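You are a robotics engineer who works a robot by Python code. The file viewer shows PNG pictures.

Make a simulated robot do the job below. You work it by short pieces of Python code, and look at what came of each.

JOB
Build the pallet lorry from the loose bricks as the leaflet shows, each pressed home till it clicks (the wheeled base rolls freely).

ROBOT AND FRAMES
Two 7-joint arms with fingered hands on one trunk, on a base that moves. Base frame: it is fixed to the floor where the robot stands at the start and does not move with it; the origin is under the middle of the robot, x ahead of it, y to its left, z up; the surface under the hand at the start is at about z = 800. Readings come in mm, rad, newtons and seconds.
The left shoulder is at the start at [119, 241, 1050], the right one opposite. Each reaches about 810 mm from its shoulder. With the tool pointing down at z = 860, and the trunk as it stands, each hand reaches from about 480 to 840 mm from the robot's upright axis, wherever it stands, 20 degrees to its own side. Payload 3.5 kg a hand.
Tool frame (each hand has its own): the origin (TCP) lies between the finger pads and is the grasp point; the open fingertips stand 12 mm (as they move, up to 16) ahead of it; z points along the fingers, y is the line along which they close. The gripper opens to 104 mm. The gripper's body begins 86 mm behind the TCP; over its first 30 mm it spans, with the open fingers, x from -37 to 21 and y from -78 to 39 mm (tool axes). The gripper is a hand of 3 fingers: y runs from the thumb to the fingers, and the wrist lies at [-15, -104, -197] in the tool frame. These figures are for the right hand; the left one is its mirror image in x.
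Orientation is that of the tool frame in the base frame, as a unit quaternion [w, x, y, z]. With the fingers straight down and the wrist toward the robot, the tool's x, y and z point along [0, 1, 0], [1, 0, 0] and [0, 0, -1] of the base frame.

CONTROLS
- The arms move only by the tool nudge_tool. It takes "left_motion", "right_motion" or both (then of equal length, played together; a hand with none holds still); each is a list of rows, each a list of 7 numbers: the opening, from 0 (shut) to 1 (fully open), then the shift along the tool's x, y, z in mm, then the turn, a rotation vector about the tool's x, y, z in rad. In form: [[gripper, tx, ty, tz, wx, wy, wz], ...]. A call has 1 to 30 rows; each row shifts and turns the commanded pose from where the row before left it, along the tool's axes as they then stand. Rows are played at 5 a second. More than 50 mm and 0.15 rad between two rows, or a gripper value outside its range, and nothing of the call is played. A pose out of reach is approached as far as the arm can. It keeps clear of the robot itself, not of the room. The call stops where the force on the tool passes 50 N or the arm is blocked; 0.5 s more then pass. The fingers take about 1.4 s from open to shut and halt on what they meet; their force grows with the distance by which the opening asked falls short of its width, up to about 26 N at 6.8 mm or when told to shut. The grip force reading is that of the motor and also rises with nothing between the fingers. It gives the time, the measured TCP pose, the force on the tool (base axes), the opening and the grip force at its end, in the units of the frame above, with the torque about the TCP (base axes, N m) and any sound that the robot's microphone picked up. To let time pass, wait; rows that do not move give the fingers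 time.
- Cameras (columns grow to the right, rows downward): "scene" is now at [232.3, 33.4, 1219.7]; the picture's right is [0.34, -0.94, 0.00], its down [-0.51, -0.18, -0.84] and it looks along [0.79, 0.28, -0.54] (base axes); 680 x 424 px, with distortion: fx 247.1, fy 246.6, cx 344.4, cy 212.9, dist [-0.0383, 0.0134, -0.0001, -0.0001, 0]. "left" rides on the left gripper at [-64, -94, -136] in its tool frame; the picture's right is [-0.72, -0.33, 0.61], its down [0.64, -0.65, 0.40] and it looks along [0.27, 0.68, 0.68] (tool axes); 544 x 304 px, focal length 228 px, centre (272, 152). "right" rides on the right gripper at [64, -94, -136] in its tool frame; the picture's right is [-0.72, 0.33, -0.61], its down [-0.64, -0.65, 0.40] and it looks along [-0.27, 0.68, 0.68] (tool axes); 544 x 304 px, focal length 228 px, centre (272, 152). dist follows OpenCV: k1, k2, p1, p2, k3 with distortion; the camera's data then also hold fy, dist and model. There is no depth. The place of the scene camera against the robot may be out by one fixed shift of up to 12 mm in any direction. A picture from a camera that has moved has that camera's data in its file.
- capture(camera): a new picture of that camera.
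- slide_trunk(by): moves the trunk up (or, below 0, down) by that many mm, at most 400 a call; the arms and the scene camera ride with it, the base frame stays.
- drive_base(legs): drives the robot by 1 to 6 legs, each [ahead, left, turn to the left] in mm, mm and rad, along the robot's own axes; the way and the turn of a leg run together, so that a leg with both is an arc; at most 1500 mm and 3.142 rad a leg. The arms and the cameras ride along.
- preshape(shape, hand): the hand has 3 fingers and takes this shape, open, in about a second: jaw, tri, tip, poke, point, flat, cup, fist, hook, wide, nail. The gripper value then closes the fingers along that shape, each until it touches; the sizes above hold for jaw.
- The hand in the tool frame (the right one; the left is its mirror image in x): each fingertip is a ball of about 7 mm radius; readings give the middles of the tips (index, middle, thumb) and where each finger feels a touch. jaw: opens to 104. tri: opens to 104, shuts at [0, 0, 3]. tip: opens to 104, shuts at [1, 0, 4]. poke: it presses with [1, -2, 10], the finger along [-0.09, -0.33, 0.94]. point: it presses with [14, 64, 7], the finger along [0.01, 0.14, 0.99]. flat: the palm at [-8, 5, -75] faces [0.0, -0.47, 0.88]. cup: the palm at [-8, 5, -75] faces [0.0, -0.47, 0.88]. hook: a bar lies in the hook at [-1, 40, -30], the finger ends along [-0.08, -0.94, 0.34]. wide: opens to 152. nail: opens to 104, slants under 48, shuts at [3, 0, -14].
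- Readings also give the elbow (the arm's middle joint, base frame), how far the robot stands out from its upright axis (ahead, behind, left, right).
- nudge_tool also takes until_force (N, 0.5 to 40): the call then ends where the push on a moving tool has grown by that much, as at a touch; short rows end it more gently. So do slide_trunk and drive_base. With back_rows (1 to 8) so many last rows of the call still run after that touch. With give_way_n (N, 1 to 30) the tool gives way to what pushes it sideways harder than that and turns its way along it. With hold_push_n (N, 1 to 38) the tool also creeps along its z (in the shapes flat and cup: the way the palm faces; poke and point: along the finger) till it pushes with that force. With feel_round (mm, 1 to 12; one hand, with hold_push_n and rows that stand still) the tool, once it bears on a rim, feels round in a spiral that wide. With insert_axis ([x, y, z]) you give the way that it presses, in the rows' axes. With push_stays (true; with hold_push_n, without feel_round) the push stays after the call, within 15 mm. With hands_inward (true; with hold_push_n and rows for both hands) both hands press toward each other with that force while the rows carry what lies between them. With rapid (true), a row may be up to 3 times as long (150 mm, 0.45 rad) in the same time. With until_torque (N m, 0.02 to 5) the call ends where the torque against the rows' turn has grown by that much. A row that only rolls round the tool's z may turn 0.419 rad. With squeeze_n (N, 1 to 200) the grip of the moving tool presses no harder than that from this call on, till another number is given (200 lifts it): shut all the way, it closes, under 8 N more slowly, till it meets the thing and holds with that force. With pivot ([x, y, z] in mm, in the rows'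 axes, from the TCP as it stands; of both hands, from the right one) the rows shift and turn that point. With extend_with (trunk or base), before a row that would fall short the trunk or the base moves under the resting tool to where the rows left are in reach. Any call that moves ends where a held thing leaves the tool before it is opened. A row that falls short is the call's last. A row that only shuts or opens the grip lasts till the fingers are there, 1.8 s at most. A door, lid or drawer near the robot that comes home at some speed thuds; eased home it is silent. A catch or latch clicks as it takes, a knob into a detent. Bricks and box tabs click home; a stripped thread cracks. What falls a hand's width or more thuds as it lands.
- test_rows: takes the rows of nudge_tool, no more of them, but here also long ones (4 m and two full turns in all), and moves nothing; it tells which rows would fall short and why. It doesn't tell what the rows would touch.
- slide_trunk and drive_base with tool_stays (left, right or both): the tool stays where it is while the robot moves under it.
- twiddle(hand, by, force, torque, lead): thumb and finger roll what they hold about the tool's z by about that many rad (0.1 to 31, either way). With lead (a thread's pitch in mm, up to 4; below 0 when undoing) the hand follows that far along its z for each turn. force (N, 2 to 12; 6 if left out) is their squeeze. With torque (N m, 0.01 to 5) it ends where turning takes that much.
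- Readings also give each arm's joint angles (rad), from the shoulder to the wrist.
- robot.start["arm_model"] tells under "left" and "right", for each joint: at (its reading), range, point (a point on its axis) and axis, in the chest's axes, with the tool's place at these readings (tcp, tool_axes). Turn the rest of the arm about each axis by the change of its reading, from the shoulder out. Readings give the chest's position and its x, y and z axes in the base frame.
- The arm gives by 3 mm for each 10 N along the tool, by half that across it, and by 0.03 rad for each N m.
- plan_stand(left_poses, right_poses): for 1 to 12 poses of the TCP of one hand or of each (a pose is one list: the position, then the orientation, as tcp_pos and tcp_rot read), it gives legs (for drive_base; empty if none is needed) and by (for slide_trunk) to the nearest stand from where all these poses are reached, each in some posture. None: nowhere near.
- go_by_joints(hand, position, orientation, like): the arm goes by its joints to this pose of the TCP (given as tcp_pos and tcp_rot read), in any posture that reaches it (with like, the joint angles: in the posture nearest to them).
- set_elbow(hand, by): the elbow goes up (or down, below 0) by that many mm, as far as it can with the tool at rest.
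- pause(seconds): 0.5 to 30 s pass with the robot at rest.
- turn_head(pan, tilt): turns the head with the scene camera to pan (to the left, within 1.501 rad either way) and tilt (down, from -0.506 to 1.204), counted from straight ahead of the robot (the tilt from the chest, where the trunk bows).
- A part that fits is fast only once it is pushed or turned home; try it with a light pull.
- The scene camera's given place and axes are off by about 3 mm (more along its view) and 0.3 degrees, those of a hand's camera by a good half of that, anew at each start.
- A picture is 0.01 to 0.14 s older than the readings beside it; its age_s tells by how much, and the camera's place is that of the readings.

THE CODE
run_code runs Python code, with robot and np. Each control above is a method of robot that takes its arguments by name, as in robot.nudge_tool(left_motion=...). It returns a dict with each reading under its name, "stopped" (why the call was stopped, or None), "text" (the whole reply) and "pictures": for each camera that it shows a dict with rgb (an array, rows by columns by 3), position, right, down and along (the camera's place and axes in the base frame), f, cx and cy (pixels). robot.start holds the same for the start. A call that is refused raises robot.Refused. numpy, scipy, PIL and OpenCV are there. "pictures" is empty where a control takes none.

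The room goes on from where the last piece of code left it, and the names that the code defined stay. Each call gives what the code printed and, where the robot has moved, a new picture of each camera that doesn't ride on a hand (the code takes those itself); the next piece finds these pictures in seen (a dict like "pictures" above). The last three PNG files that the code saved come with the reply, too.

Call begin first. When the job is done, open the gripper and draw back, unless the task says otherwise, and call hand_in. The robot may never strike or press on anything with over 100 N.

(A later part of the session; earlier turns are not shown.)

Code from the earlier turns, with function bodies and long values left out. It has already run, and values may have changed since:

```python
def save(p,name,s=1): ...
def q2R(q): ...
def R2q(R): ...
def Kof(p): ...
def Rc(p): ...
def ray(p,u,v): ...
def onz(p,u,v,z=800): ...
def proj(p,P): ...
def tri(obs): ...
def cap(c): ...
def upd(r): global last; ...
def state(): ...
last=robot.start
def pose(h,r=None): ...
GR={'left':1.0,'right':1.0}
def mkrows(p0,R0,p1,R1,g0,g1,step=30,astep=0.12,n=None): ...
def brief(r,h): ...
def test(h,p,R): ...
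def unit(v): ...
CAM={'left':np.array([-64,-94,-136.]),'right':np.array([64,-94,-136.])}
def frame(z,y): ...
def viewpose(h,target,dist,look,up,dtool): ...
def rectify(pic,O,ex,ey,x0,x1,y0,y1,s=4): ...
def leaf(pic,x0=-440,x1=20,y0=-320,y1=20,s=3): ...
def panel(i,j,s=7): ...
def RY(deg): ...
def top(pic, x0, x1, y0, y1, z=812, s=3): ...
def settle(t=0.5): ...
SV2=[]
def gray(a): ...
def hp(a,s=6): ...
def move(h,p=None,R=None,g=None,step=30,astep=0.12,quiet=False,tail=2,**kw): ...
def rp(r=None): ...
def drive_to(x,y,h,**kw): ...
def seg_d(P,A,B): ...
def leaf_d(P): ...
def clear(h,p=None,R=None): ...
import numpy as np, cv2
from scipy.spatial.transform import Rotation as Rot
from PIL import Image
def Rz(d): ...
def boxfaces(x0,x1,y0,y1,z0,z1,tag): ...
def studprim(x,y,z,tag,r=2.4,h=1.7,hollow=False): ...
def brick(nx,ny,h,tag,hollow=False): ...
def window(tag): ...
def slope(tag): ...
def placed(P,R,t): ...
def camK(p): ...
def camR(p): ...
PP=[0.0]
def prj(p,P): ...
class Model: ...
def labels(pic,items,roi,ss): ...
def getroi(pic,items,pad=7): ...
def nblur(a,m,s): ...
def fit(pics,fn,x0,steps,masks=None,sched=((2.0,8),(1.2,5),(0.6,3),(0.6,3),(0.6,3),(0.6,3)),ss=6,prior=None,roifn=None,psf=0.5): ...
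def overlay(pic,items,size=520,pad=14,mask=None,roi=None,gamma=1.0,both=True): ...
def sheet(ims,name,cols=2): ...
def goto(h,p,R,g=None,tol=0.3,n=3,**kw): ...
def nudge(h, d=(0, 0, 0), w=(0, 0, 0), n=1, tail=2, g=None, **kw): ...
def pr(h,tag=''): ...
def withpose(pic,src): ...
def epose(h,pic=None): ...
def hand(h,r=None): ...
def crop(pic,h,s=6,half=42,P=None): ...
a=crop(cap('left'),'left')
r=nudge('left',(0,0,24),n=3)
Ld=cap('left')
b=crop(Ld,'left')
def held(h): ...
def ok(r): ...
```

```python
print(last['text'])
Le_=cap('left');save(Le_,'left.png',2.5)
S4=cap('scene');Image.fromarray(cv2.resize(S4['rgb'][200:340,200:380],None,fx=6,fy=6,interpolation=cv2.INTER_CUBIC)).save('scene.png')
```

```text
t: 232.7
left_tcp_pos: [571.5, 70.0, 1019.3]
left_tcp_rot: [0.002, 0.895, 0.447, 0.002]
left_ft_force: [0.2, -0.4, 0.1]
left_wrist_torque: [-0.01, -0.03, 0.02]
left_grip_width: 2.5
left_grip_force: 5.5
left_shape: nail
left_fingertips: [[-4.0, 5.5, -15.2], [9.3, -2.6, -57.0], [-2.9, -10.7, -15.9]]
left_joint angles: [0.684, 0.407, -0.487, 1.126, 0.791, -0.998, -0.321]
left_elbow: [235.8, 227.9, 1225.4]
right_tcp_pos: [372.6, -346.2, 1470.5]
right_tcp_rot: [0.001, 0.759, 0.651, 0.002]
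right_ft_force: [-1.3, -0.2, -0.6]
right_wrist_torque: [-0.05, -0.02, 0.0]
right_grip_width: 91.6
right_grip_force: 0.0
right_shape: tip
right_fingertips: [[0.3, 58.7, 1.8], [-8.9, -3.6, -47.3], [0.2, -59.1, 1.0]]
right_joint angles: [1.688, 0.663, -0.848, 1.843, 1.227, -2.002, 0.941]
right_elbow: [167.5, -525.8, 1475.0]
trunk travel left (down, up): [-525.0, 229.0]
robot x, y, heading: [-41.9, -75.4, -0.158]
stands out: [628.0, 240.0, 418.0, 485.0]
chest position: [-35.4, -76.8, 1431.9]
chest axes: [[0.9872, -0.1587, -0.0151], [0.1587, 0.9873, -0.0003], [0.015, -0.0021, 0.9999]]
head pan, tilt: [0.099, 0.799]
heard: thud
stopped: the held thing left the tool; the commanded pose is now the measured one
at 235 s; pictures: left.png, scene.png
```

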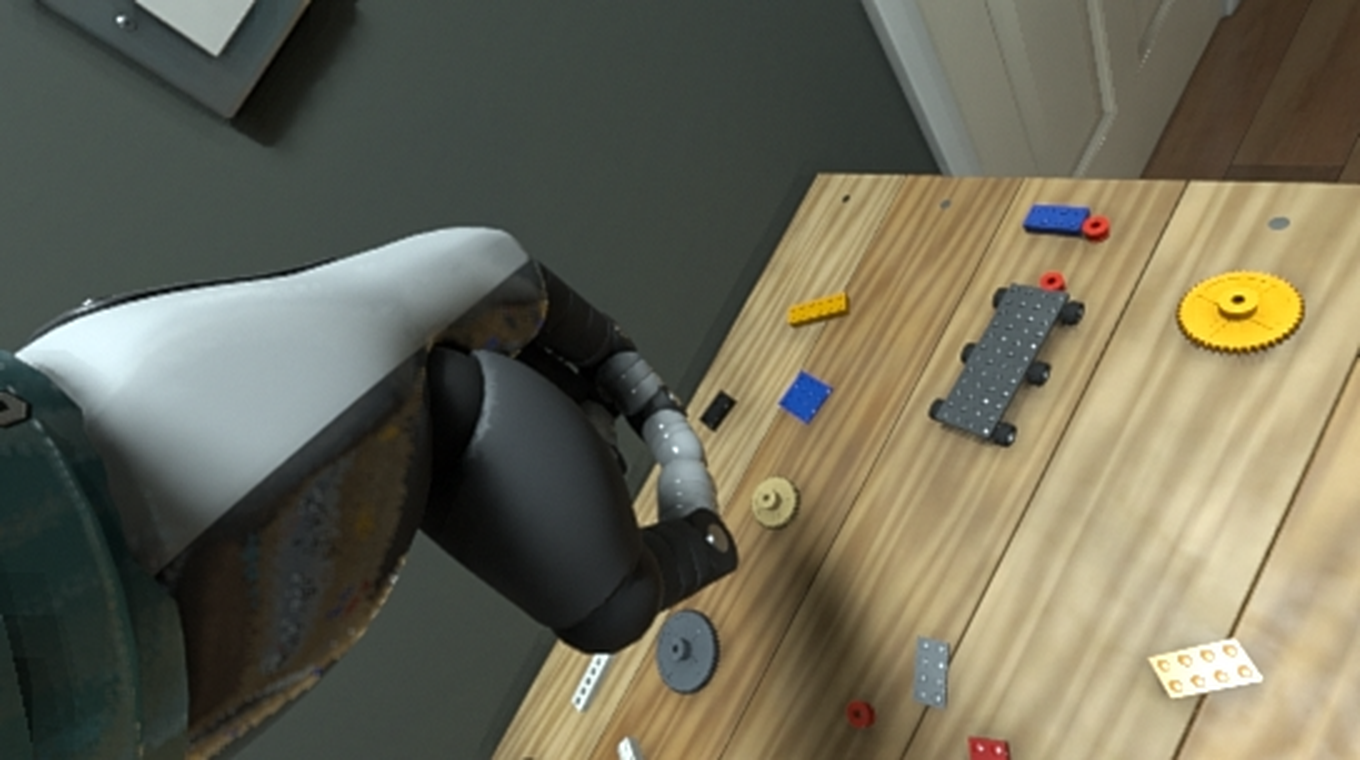

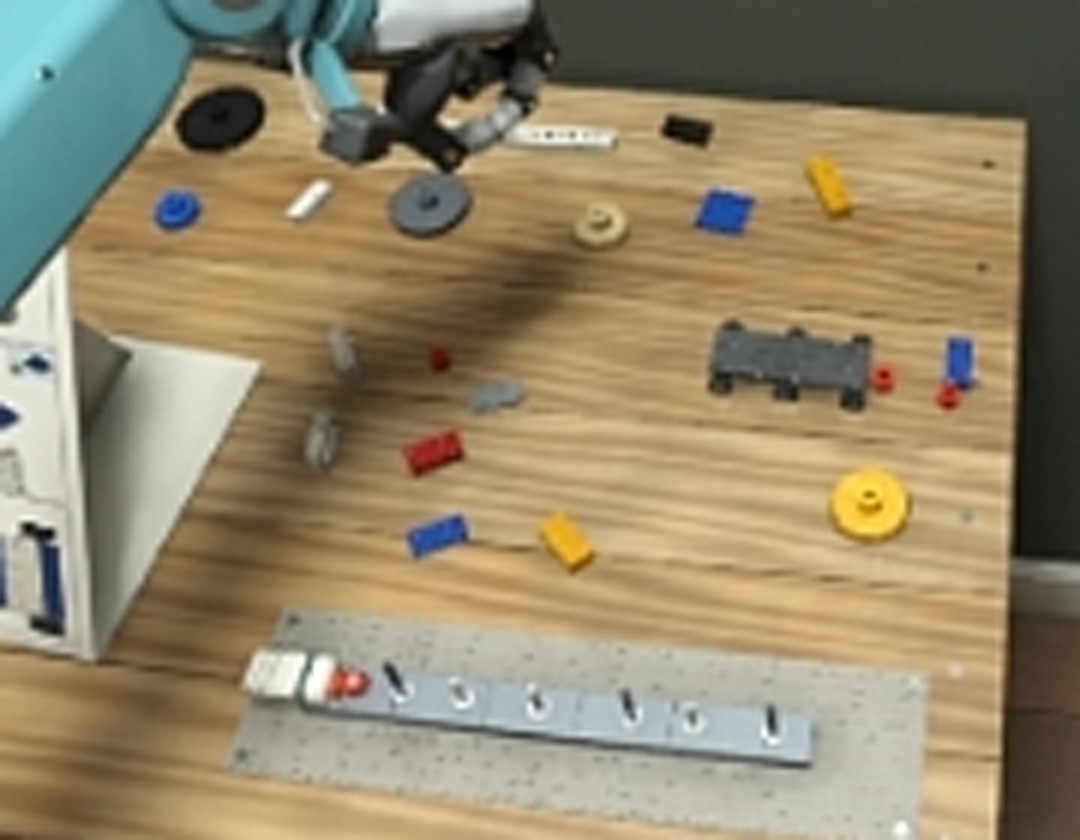

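```python
ok(move('left',(560,40,1100),RY(-20),g=0.45))
ok(upd(robot.slide_trunk(by=-150)));
ok(upd(robot.slide_trunk(by=-110,tool_stays='left')));settle();clear('left');print(last['chest position'],last['left_tcp_pos'],last['right_tcp_pos'])
print('plate',onz(Le_,932/2.5,673/2.5,803),onz(Le_,935/2.5,638/2.5,803),onz(Le_,930/2.5,707/2.5,803))
print('base',onz(Le_,1004/2.5,360/2.5,812),onz(Le_,1040/2.5,288/2.5,812),onz(Le_,963/2.5,432/2.5,812))
ok(move('left',(585,10,850),RY(-10)));clear('left')
Lf=cap('left');save(Lf,'left.png',2.5)
```

```text
left t 238.7 pos [564.3, 37.6, 1098.0] q [0.001, 0.82, 0.573, -0.001] F [-1.1, 0.2, -0.5] w 47.0 gf 0.0 stop None
   > left joints allow a turn about the tool's z of: [1.222, -1.745]
left (wall,leaflet) {'tcp': (266, 244), 'wrist': (365, 207), 'cam': (370, 271), 'fore': (430, 190), 'elbow': (561, 198)}
[15.5, -85.6, 1172.9] [562.2, 37.4, 949.4] [373.8, -346.9, 1209.0]
plate [563.13 103.37 803.  ] [566.46  86.18 803.  ] [559.6  119.25 803.  ]
base [569.79 -76.96 812.  ] [ 561.91 -126.02  812.  ] [580.12 -28.52 812.  ]
left t 245.7 pos [586.6, 12.2, 850.5] q [-0.003, 0.766, 0.643, -0.001] F [0.4, -0.6, 0.5] w 47.3 gf 0.1 stop None
   > left joints allow a turn about the tool's z of: [1.745, -1.92]
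left (wall,leaflet) {'tcp': (237, 301), 'wrist': (340, 227), 'cam': (331, 309), 'fore': (419, 206), 'elbow': (578, 218)}
at 246 s; pictures: scene, left.png
```

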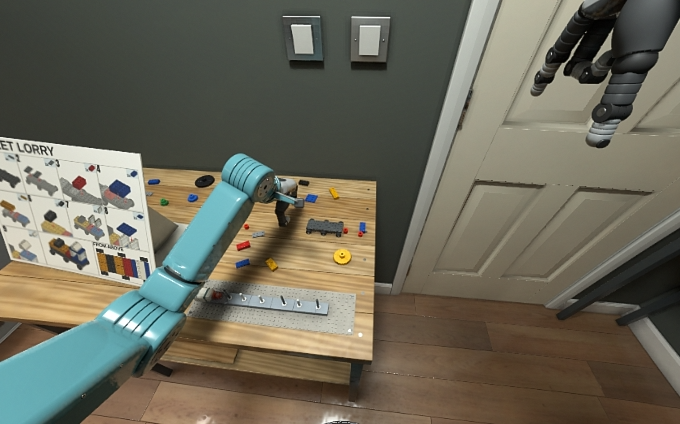

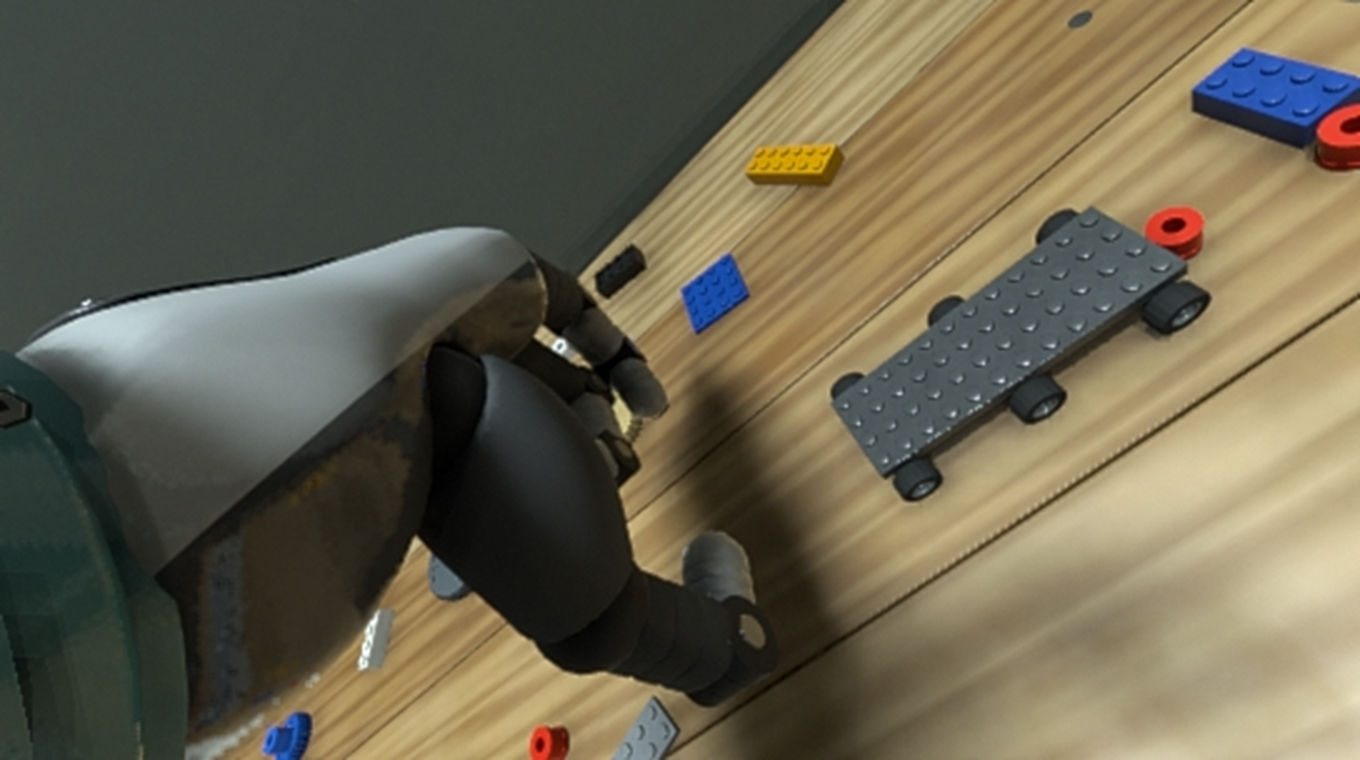

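```python
def wheelprim(x,y0,y1,zc,r,tag):
    n=16;th=np.linspace(0,2*np.pi,n,endpoint=False);F=[]
    a=np.stack([x+r*np.cos(th),np.full(n,y0),zc+r*np.sin(th)],1);b=a.copy();b[:,1]=y1
    for i in range(n):
        j=(i+1)%n;m=th[i]+np.pi/n
        F.append((np.array([a[i],a[j],b[j],b[i]]),np.array([np.cos(m),0,np.sin(m)]),tag+'tread%d'%(i//2)))
    F.append((a,np.array([0,-1.,0]),tag+'side'));F.append((b,np.array([0,1.,0]),tag+'side'))
    s=np.sign(y0);o=b if s>0 else a;c=o.mean(0)
    F.append(((o-c)*0.55+c,np.array([0,s,0.]),tag+'hub'))
    return dict(faces=F,level=-20.,c=np.array([x*0.01,s*30,0]),stud=False)
def baseprims(zc=-7.6,r=7.,th=6.4,xw=40.7,y0=17.2,y1=23.4):
    # origin: middle of the deck's top face
    P=[dict(faces=boxfaces(-47.9,47.9,-15.9,15.9,-th,0,'B'),level=-20.,c=np.zeros(3),stud=False)]
    for i in range(12):
        for j in range(4): P.append(studprim(i*8-44,j*8-12,0,'B'))
    for x in(-xw,0,xw):
        P.append(wheelprim(x,y0,y1,zc,r,'W'));P.append(wheelprim(x,-y1,-y0,zc,r,'W'))
    return P
BASE=Model(baseprims())
res=[];ims=[]
for pc in [Lf,SV2[0],Le_]:
    x0=np.array([570,-76,814,79.5])
    if pc is SV2[0]: x0[:2]=onz(pc,222/2.2,310/2.2,814)[:2]
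    if pc is Lf: x0[:2]=onz(pc,1000/2.5,347/2.5,814)[:2]
    x,sd,co=fit([pc],lambda x,_:(pc,[(BASE,Rz(x[3]),x[:3])]),x0,[.3,.3,.3,.4],sched=((3,10),(2,8),(1.2,5),(0.6,3),(0.6,3),(0.6,3),(0.6,3)))
    f=lambda x,_:(pc,[(Model(baseprims(*x[4:])),Rz(x[3]),x[:3])])
    x,sd,co=fit([pc],f,np.r_[x,-7.6,7,6.4,40.7,17.2,23.4],[.3,.3,.3,.4]+[.4]*6,prior=[5]*4+[3,1,3,1,1,1]);print(x,sd,co)
    ims.append(overlay(pc,f(x,0)[1],size=800,gamma=0.7,pad=6))
sheet(ims[:2],'ov.png',1)
```

```text
[571.14 -76.8  817.59  78.35  -8.91   6.86  11.    40.44  17.01  22.95] [0.05 0.03 0.09 0.02 0.06 0.02 0.09 0.04 0.19 0.03] [0.5834818800725095]
[568.71 -73.68 819.23  78.39  -9.     6.91   9.27  40.07  16.41  22.94] [0.1  0.06 0.19 0.05 0.15 0.04 0.28 0.06 0.11 0.06] [0.717282096649347]
[570.52 -75.62 819.92  78.24  -9.52   7.09  12.26  40.21  14.89  22.54] [0.11 0.14 0.27 0.07 0.21 0.06 0.41 0.08 0.18 0.07] [0.5547363682393628]
at 246 s; pictures: ov.png
```

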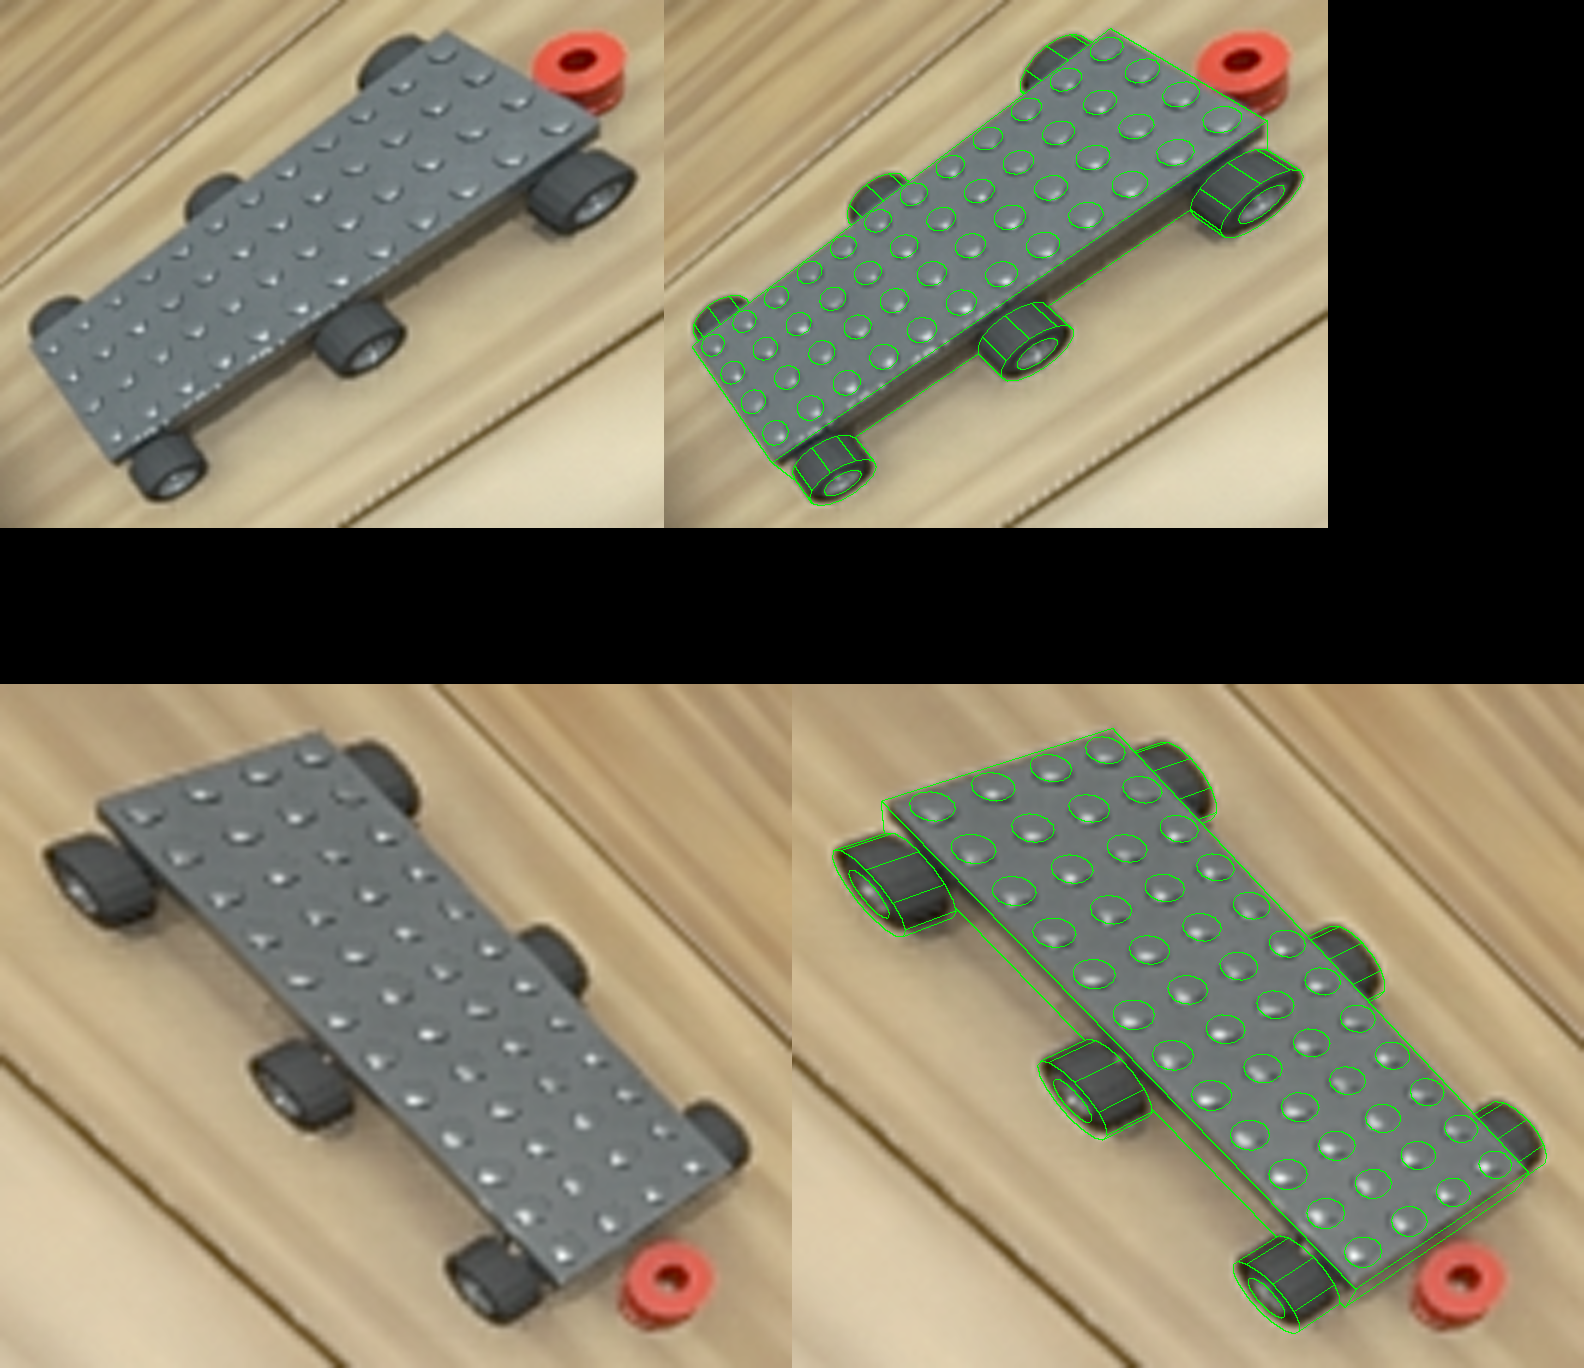

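```python
def baseprims(zc=-9.,r=6.9,th=3.2,xw=40.4,y0=17.0,y1=23.0):
    P=[dict(faces=boxfaces(-47.9,47.9,-15.9,15.9,-th,0,'B'),level=-10.,c=np.zeros(3),stud=False),
       dict(faces=boxfaces(-46,46,-14,14,-9,-th,'C'),level=-20.,c=np.zeros(3),stud=False)]
    for i in range(12):
        for j in range(4): P.append(studprim(i*8-44,j*8-12,0,'B'))
    for x in(-xw,0,xw):
        P.append(wheelprim(x,y0,y1,zc,r,'W'));P.append(wheelprim(x,-y1,-y0,zc,r,'W'))
    return P
BASE=Model(baseprims())
PP[0]=-0.5
SC=((3,10),(2,8),(1.2,5),(0.6,3),(0.6,3),(0.6,3),(0.6,3))
def grab(h):
    r=upd(robot.capture(camera=h));p=dict(r['pictures'][h]);p['h']=h;p['tcp'],p['R']=pose(h)
    p['tips']=np.array(r[h+'_fingertips']);p['shape']=r[h+'_shape'];p['q']=np.array(r[h+'_joint angles']);p['rp']=rp(r);return p
CAL={'left':[],'right':[]}
bc=np.array([570,-76,816.])
for yw in [-60,-45,-30,-10,10,30,50,70]:
    R=RY(yw);p=bc-R@np.array([-75,0,55])
    t=test('left',p,R)
    if 'every row' not in t['text']: print(yw,t['text']);continue
    ok(move('left',p,R,quiet=True,tail=3));pc=grab('left')
    x,sd,co=fit([pc],lambda x,_:(pc,[(BASE,Rz(x[3]),x[:3])]),np.r_[bc,78.4],[.3,.3,.3,.4],sched=SC)
    CAL['left'].append((pc,x));print(yw,x,co,pc['position']-(pc['tcp']+pc['R']@CAM['left']))
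sheet([overlay(pc,[(BASE,Rz(x[3]),x[:3])],size=450,pad=6,both=False) for pc,x in CAL['left']],'ov.png',4)
```

```text
Traceback (most recent call last):
  File "code29", line 22, in <module>
    ok(move('left',p,R,quiet=True,tail=3));pc=grab('left')
                                              ~~~~^^^^^^^^
  File "code29", line 14, in grab
    r=upd(robot.capture(camera=h));p=dict(r['pictures'][h]);p['h']=h;p['tcp'],p['R']=pose(h)
                                                                                     ~~~~^^^
  File "code3", line 10, in pose
    return np.array(r[h+'_tcp_pos'],float), q2R(r[h+'_tcp_rot'])
                    ~^^^^^^^^^^^^^^
KeyError: 'left_tcp_pos'
at 251 s; pictures: scene
```

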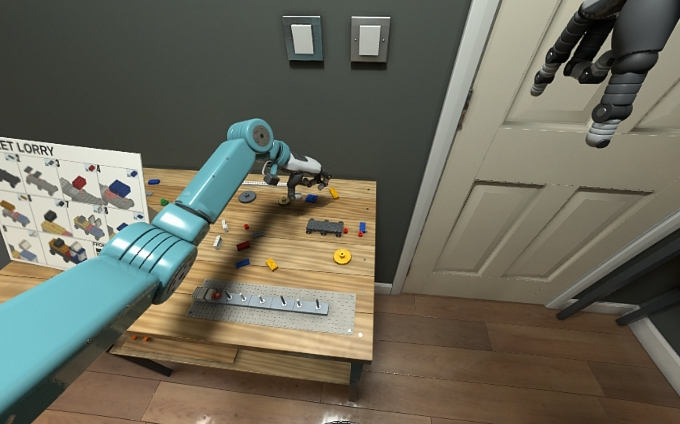

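```python
settle()
def grab(h):
    r=last;p=dict(cap(h));p['h']=h;p['tcp'],p['R']=pose(h)
    p['tips']=np.array(r[h+'_fingertips']);p['shape']=r[h+'_shape'];p['q']=np.array(r[h+'_joint angles']);p['rp']=rp(r);return p
for yw in [-60,-45,-30,-10,10,30,50,70]:
    R=RY(yw);p=bc-R@np.array([-75,0,55])
    t=test('left',p,R)
    if 'every row' not in t['text']: print(yw,t['text']);continue
    ok(move('left',p,R,quiet=True,tail=3));pc=grab('left')
    x,sd,co=fit([pc],lambda x,_:(pc,[(BASE,Rz(x[3]),x[:3])]),np.r_[bc,78.4],[.3,.3,.3,.4],sched=SC)
    CAL['left'].append((pc,x));print(yw,x,co,pc['position']-(pc['tcp']+pc['R']@CAM['left']))
sheet([overlay(pc,[(BASE,Rz(x[3]),x[:3])],size=450,pad=6,both=False) for pc,x in CAL['left']],'ov.png',4)
```

```text
-60 [568.79 -74.98 818.73  78.34] [0.7328717011094208] [-1.32 -1.04  0.73]
-45 [569.95 -75.05 817.82  78.42] [0.7258334108281682] [-0.77  0.14 -2.  ]
-30 [570.55 -75.76 818.42  78.51] [0.7601273048945429] [ 0.58  0.29 -1.51]
-10 [569.92 -75.89 819.04  78.51] [0.7725686988879743] [ 0.3  -0.23 -1.58]
10 [570.   -76.86 819.86  78.34] [0.7752744808844929] [ 0.43 -1.14 -0.38]
30 [570.7  -76.87 820.15  78.24] [0.7805429020955846] [-0.06 -0.41 -0.32]
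50 [570.91 -77.97 821.73  78.04] [0.8209853902347544] [-0.42  0.19 -0.07]
70 left hand would fall short: row 2, 3 (row 2: the arm would meet the robot's body; short by 9.0 mm and 0.122 rad; another posture of the arm reaches the last pose; with extend_with the robot looks for a place from which the rows are in reach)
left fingertips at the last pose, as now bent (base frame): [[511.0, -20.0, 885.0], [490.0, -50.0, 919.0], [490.0, -79.0, 887.0]]
at 272 s; pictures: scene, ov.png
```

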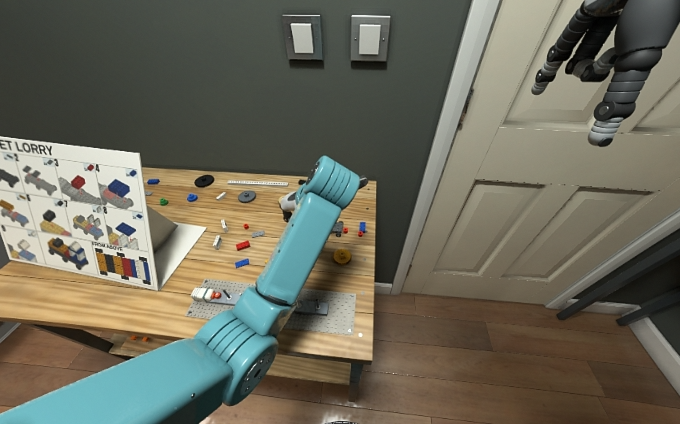

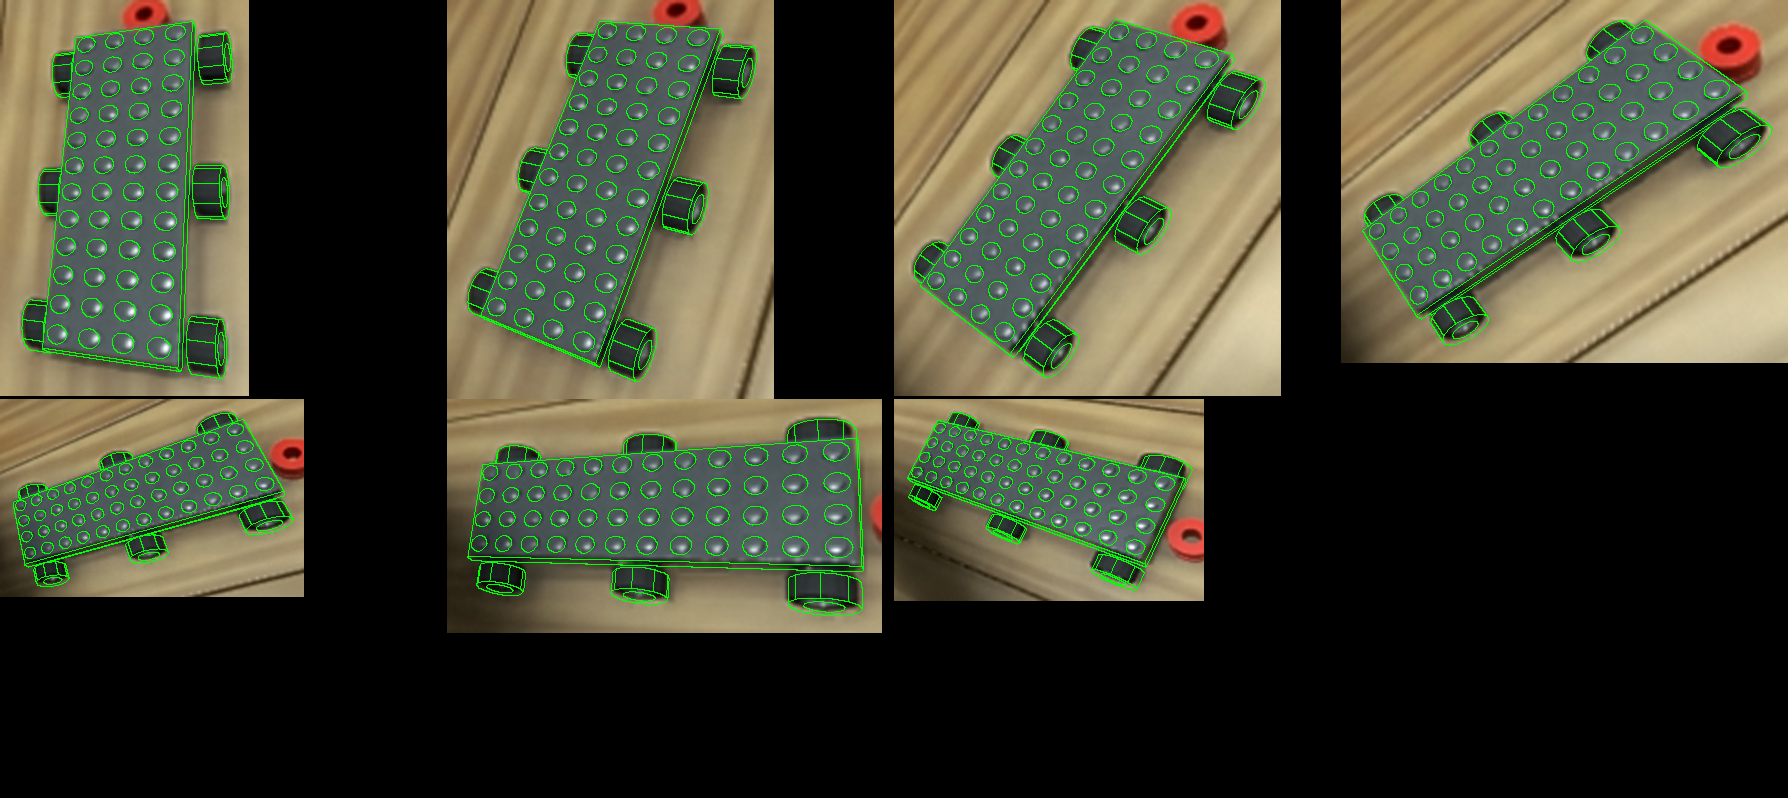

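```python
ok(move('left',(500,130,1000),RY(10)));clear('left')
ok(move('right',(480,-250,1000),RY(0),g=0.6))
for yw in [-50,-30,-10,10,30,50,70,90]:
    R=RY(yw);p=bc-R@np.array([75,0,55])
    t=test('right',p,R)
    if 'every row' not in t['text']: print(yw,t['text']);continue
    ok(move('right',p,R,quiet=True,tail=3));pc=grab('right')
    x,sd,co=fit([pc],lambda x,_:(pc,[(BASE,Rz(x[3]),x[:3])]),np.r_[bc,78.4],[.3,.3,.3,.4],sched=SC)
    CAL['right'].append((pc,x));print(yw,x,co,pc['position']-(pc['tcp']+pc['R']@CAM['right']),last['right_elbow'])
    clear('right')
```

```text
left t 275.4 pos [499.5, 131.1, 1000.9] q [0.005, 0.641, 0.767, 0.0] F [-0.2, -0.4, 0.3] w 47.3 gf 0.0 stop None
   > left joints allow a turn about the tool's z of: [0.175, -1.047]
left (wall,leaflet) {'tcp': (343, 141), 'wrist': (448, 243), 'cam': (411, 258), 'fore': (482, 264), 'elbow': (552, 331)}
right t 277.9 pos [479.9, -248.5, 1001.8] q [-0.001, 0.709, 0.705, 0.002] F [0.1, -0.8, -0.2] w 63.5 gf 0.1 stop None
   > right joints allow a turn about the tool's z of: [2.443, -2.443]
-50 [570.26 -74.09 818.21  78.48] [0.722399436110798] [-0.89  0.89  0.29] [290.1, -292.7, 1094.1]
right (wall,leaflet) {'tcp': (289, 414), 'wrist': (378, 339), 'cam': (320, 283), 'fore': (412, 430), 'elbow': (479, 613)}
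-30 [570.22 -74.88 819.    78.29] [0.7387789009700024] [-1.42 -0.45  1.36] [291.2, -339.1, 1098.4]
right (wall,leaflet) {'tcp': (264, 430), 'wrist': (366, 382), 'cam': (329, 311), 'fore': (401, 472), 'elbow': (470, 655)}
-10 [570.52 -74.04 817.88  78.22] [0.7178589408765341] [-1.17  1.77  1.9 ] [289.2, -375.3, 1103.9]
right (wall,leaflet) {'tcp': (241, 443), 'wrist': (345, 421), 'cam': (334, 345), 'fore': (385, 509), 'elbow': (466, 690)}
10 [570.46 -73.85 818.8   78.45] [0.7104223471420491] [-0.89  1.23  1.23] [290.2, -382.3, 1105.2]
right (wall,leaflet) {'tcp': (213, 444), 'wrist': (308, 449), 'cam': (324, 374), 'fore': (360, 527), 'elbow': (464, 696)}
30 [569.99 -74.59 820.3   78.26] [0.7565847003799987] [-1.64  0.07 -0.31] [291.2, -355.3, 1104.5]
right (wall,leaflet) {'tcp': (191, 441), 'wrist': (261, 467), 'cam': (304, 401), 'fore': (330, 527), 'elbow': (468, 671)}
50 right hand would fall short: row 3 (row 3: the arm is stretched; short by 6.0 mm and 0.07 rad; the last pose is in reach with the trunk moved by -150.0 mm; with extend_with the robot looks for a place from which the rows are in reach)
right fingertips at the last pose, as now bent (base frame): [[651.0, -96.0, 865.0], [631.0, -134.0, 916.0], [602.0, -155.0, 866.0]]
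70 right hand would fall short: row 3, 4, 5 (row 3: the arm is stretched; short by 10.0 mm and 0.122 rad; the last pose is in reach with the trunk moved by -150.0 mm; with extend_with the robot looks for a place from which the rows are in reach)
right fingertips at the last pose, as now bent (base frame): [[653.0, -67.0, 865.0], [647.0, -110.0, 916.0], [627.0, -140.0, 866.0]]
90 right hand would fall short: row 3, 4, 5, 6, 7 (row 3: the arm is stretched; short by 10.0 mm and 0.14 rad; no clear posture reaches the last pose from here; it does with the base 100.0 mm ahead and 0.0 to the left and the trunk moved by -150.0; with extend_with the robot looks for a place from which the rows are in reach)
right fingertips at the last pose, as now bent (base frame): [[644.0, -39.0, 865.0], [653.0, -81.0, 916.0], [644.0, -116.0, 866.0]]
at 285 s; pictures: scene
```

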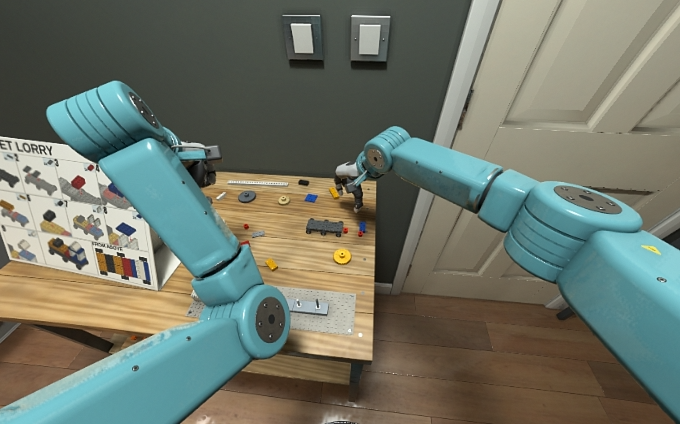

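```python
def RT(yaw,tilt,roll=0): return RY(yaw)@Rot.from_rotvec([-np.radians(tilt),0,0]).as_matrix()@Rot.from_rotvec([0,np.radians(roll),0]).as_matrix()
print(RT(0,30))
print(last['left_elbow'],last['left_joint angles'])
ok(move('left',(470,120,1000),RY(-10)));print(last['left_elbow'],last['left_joint angles'])
ok(move('right',(560,-200,930),RT(65,32)));print(last['right_elbow'])
upd(robot.preshape(shape='poke',hand='right'));hand('right');GR['right']=1.0
upd(robot.turn_head(pan=-0.05,tilt=0.7))
S=cap('scene');u,v=prj(S,pose('right')[0]).astype(int)
Image.fromarray(cv2.resize(S['rgb'][max(0,v-110):v+70,u-60:u+200],None,fx=4,fy=4,interpolation=cv2.INTER_CUBIC)).save('scene.png')
save(cap('right'),'right.png',2)
```

```text
[[ 0.    0.87  0.5 ]
 [ 1.    0.    0.  ]
 [ 0.    0.5  -0.87]]
[267.1, 22.7, 969.8] [0.869, -0.335, 0.333, 2.18, -0.593, -2.004, -0.358]
left t 286.2 pos [490.2, 127.5, 999.5] q [0.003, 0.689, 0.725, 0.002] F [-0.3, -0.5, -0.7] w 47.3 gf 0.0 stop None
   > left hand out of reach, approached as far as the arm can: row 2 (row 2: joint 2, 6 at its end (1 is at the shoulder); short by 11.0 mm and 0.105 rad)
   > left joints allow a turn about the tool's z of: [0.0, -0.175]
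[264.0, 10.2, 975.2] [0.899, -0.401, 0.415, 2.22, -0.583, -2.016, -0.543]
right t 288.1 pos [560.5, -201.0, 927.1] q [0.059, 0.206, 0.939, 0.27] F [0.7, 0.2, 0.2] w 63.8 gf 0.1 stop None
   > right joints allow a turn about the tool's z of: [0.349, -0.698]
[227.1, -471.6, 1033.5]
  tips [[3.0, -1.9, 2.4], [-8.5, -4.0, -41.8], [14.8, 2.9, -35.9]] touch None w 0.0 gf 0.0
at 291 s; pictures: scene, scene.png, right.png
```

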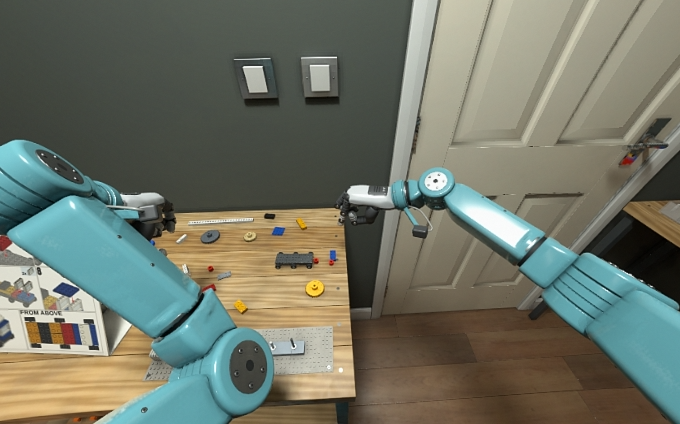

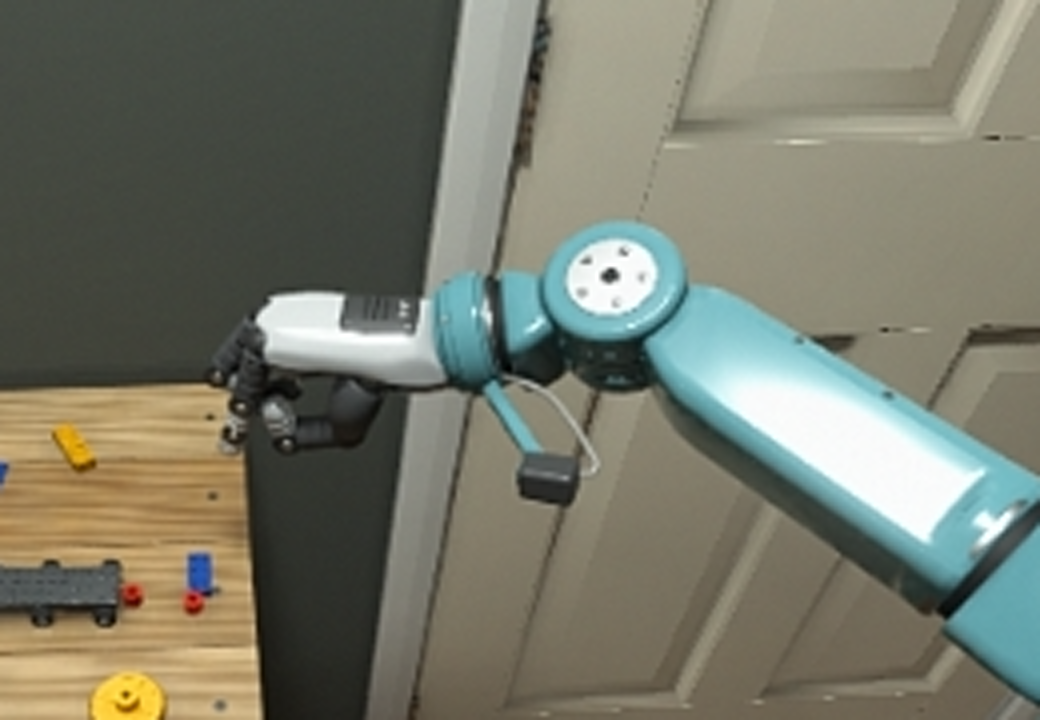

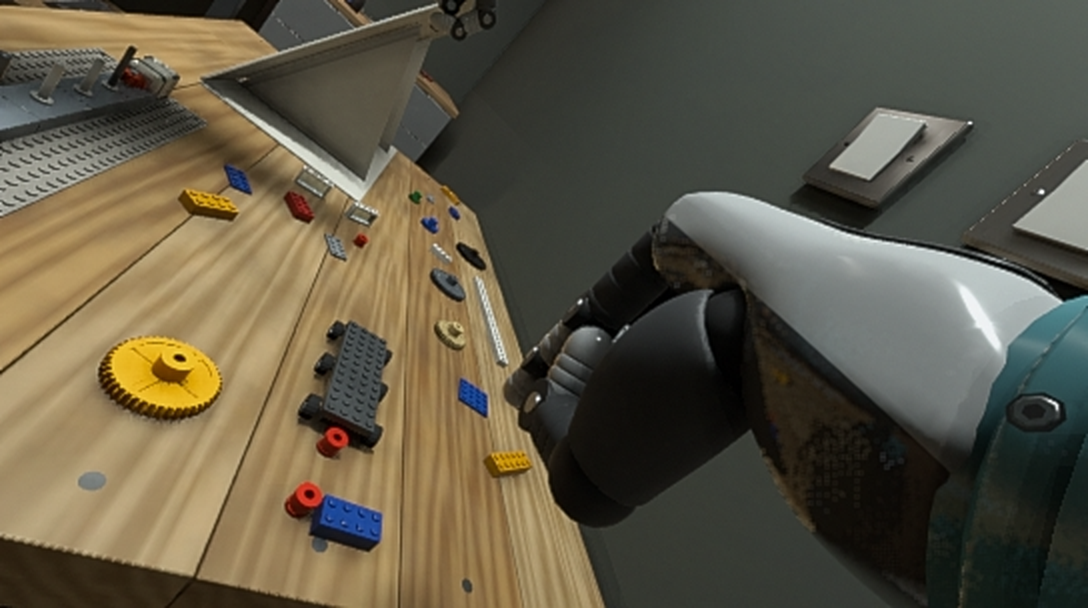

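```python
ok(move('left',(600,40,930),RY(-15)));print(last['left_elbow'],last['left_joint angles'])
for i in range(3):
    r=upd(robot.set_elbow(hand='left',by=50));print(r['stopped'],last['left_elbow'],last['left_joint angles']);clear('left')
```

```text
left t 292.8 pos [599.5, 40.0, 930.8] q [-0.003, 0.792, 0.61, -0.001] F [0.1, -0.8, -0.3] w 47.3 gf 0.1 stop None
   > left joints allow a turn about the tool's z of: [1.571, -2.094]
[284.2, 105.3, 957.5] [0.852, -0.031, 0.035, 1.651, 0.024, -1.709, -0.11]
None [311.0, 246.4, 1007.3] [1.005, 0.508, -0.581, 1.655, 0.585, -1.527, 0.463]
left (wall,leaflet) {'tcp': (230, 256), 'wrist': (331, 197), 'cam': (328, 267), 'fore': (403, 169), 'elbow': (548, 188)}
None [322.5, 283.0, 1056.8] [1.199, 0.681, -0.929, 1.655, 0.777, -1.363, 0.663]
left (wall,leaflet) {'tcp': (230, 256), 'wrist': (331, 197), 'cam': (329, 267), 'fore': (402, 162), 'elbow': (543, 197)}
None [328.1, 300.9, 1111.6] [1.447, 0.771, -1.3, 1.655, 0.922, -1.197, 0.815]
left (wall,leaflet) {'tcp': (230, 256), 'wrist': (331, 197), 'cam': (329, 267), 'fore': (401, 161), 'elbow': (540, 220)}
at 296 s; pictures: scene
```

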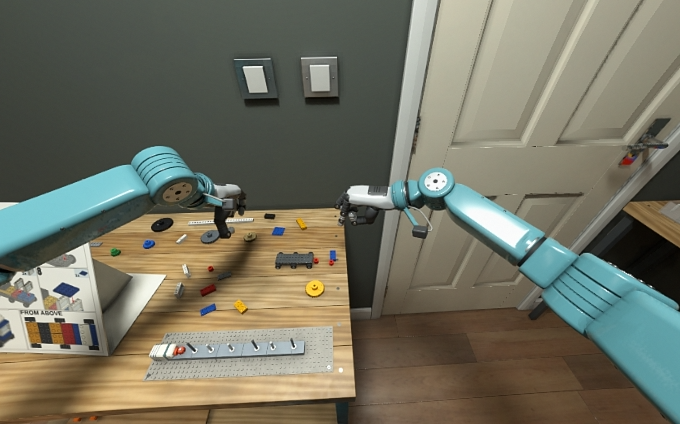

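```python
def bpt(b,l): return np.array(b[:3])+Rz(b[3])@np.array(l,float)
B=np.array([570.3,-75.5,818,78.35])
RH=RT(65,32);tipR=np.array([2.5,-2,2.6])
ok(move('right',bpt(B,(-32,0,25))-RH@tipR,RH));hand('right')
pc=grab('right');a=crop(pc,'right',s=5,half=70)
r=nudge('right',(0,0,-24),n=24,tail=0,until_force=2);brief(r,'right');hand('right')
r=settle();brief(r,'right');hand('right')
p,R=pose('right');print('tip centre',p+R@np.array(last['right_fingertips'][0]))
pc=grab('right');pl=grab('left')
sheet([a,crop(pc,'right',s=5,half=70)],'ov.png');save(pl,'left.png',2)
```

```text
right t 297.8 pos [566.5, -109.1, 848.5] q [0.059, 0.21, 0.938, 0.269] F [-0.7, -0.4, -0.3] w 0.0 gf 0.1 stop None
   > right joints allow a turn about the tool's z of: [0.175, -0.349]
  tips [[1.9, -0.8, 2.5], [-9.2, -4.2, -47.2], [6.0, -3.8, -40.6]] touch None w 0.0 gf 0.1
right t 303.3 pos [565.2, -108.7, 824.0] q [0.059, 0.21, 0.938, 0.269] F [-0.2, 0.3, 0.4] w 0.0 gf 0.0 stop stopped in row 24 (right hand): the force on the tool changed by as much as was asked; the commanded pose now lies on the row's line, as far along as the tool got
   > right joints allow a turn about the tool's z of: [0.349, -0.349]
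   > stopped in row 24 (right hand): the force on the tool changed by as much as was asked; the commanded pose now lies on the row's line, as far along as the tool got
  tips [[1.6, 0.7, 2.7], [-9.2, -4.2, -47.2], [6.0, -3.8, -40.6]] touch [[0.0, -1.0, 8.1], None, None] w 0.0 gf 0.0
right t 303.8 pos [565.4, -108.8, 824.2] q [0.059, 0.21, 0.938, 0.269] F [-0.2, 0.6, 0.8] w 0.0 gf 0.0 stop None
  tips [[1.9, 0.5, 3.6], [-9.2, -4.2, -47.2], [6.0, -3.8, -40.6]] touch [[0.1, -1.1, 7.4], None, None] w 0.0 gf 0.0
tip centre [ 564.67 -105.88  821.42]
at 304 s; pictures: scene, ov.png, left.png
```

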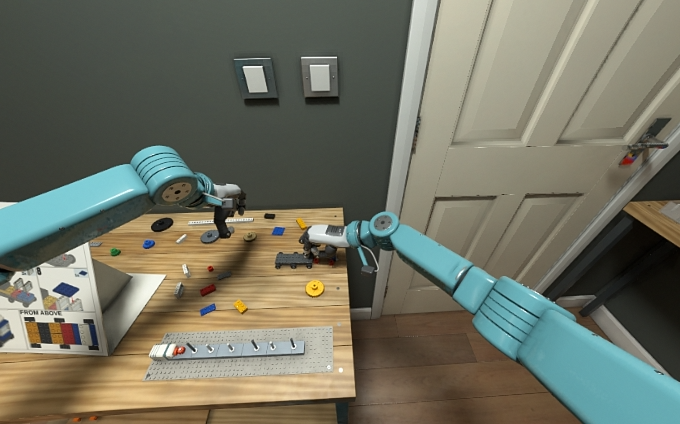

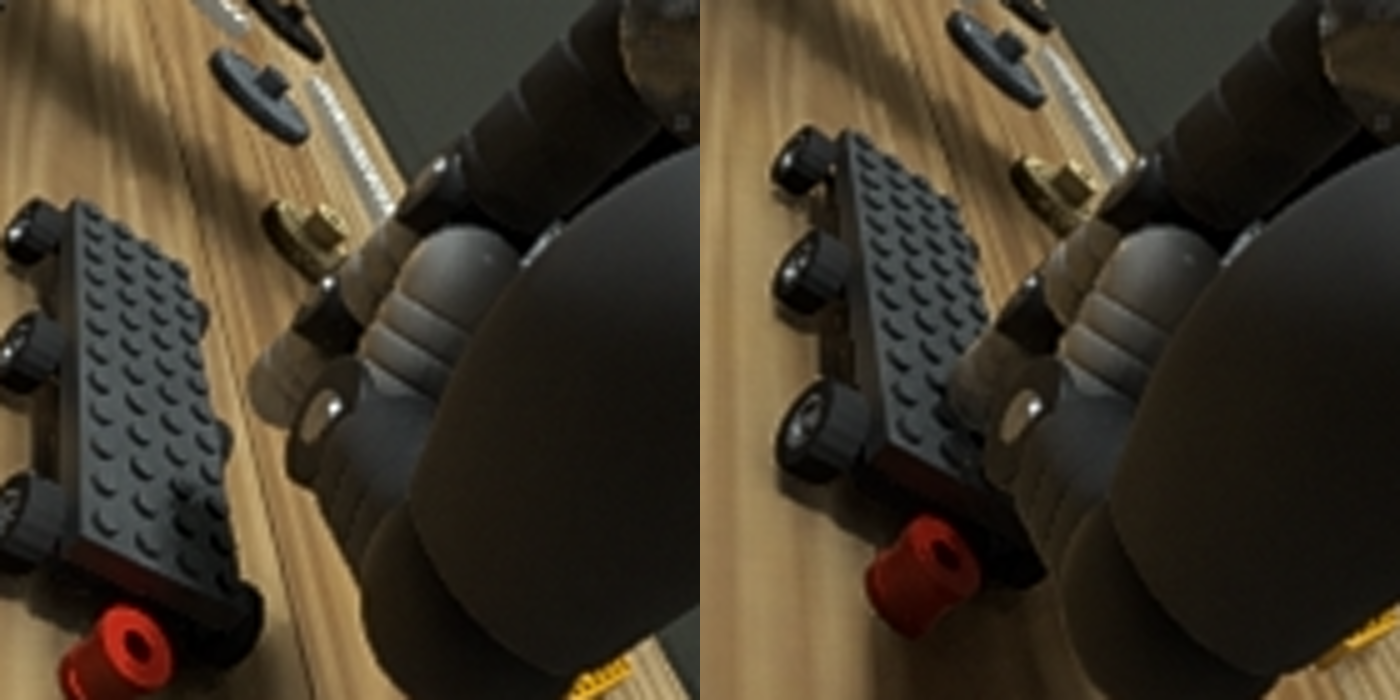

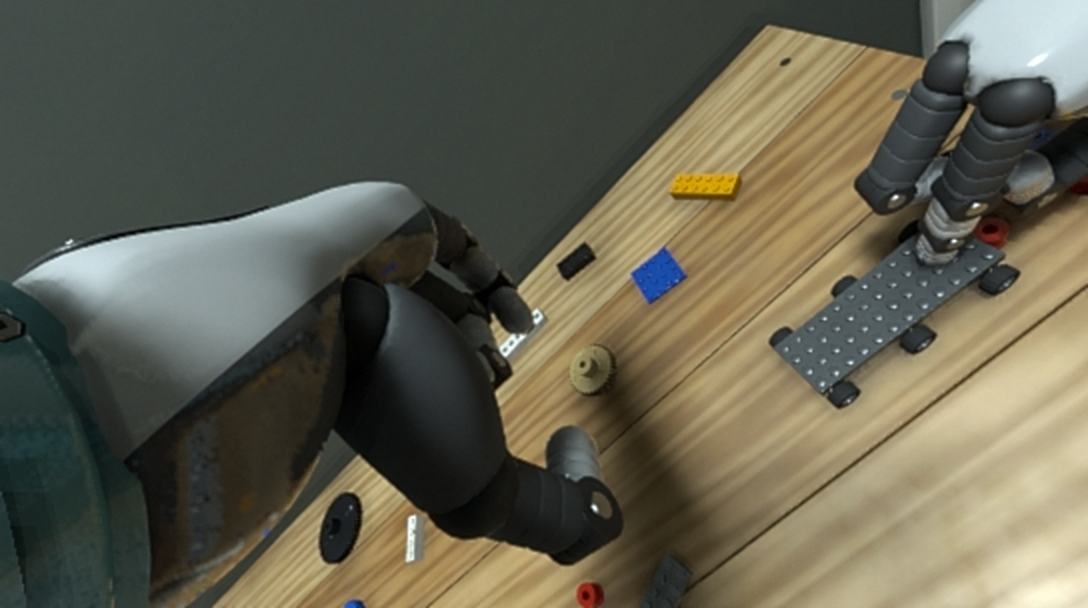

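```python
d=Rz(B[3])@np.array([35,0,0])
r=nudge('right',d,n=10,tail=2,hold_push_n=4,push_stays=True);brief(r,'right');hand('right')
r=settle(1);brief(r,'right')
pl=grab('left');pc=grab('right')
save(pl,'left.png',2)
sheet([crop(pc,'right',s=5,half=70)],'ov.png')
```

```text
right t 306.6 pos [573.5, -74.0, 824.9] q [0.058, 0.209, 0.938, 0.269] F [-2.1, 0.1, 2.3] w 0.0 gf 0.0 stop None
   > right joints allow a turn about the tool's z of: [0.175, -0.175]
  tips [[1.8, 2.4, 4.2], [-9.2, -4.2, -47.2], [6.0, -3.8, -40.6]] touch [[0.8, 1.5, 8.8], None, None] w 0.0 gf 0.0
right t 307.7 pos [573.7, -74.1, 824.9] q [0.06, 0.21, 0.938, 0.271] F [0.2, 1.2, 3.8] w 0.0 gf 0.1 stop None
at 308 s; pictures: scene, left.png, ov.png
```

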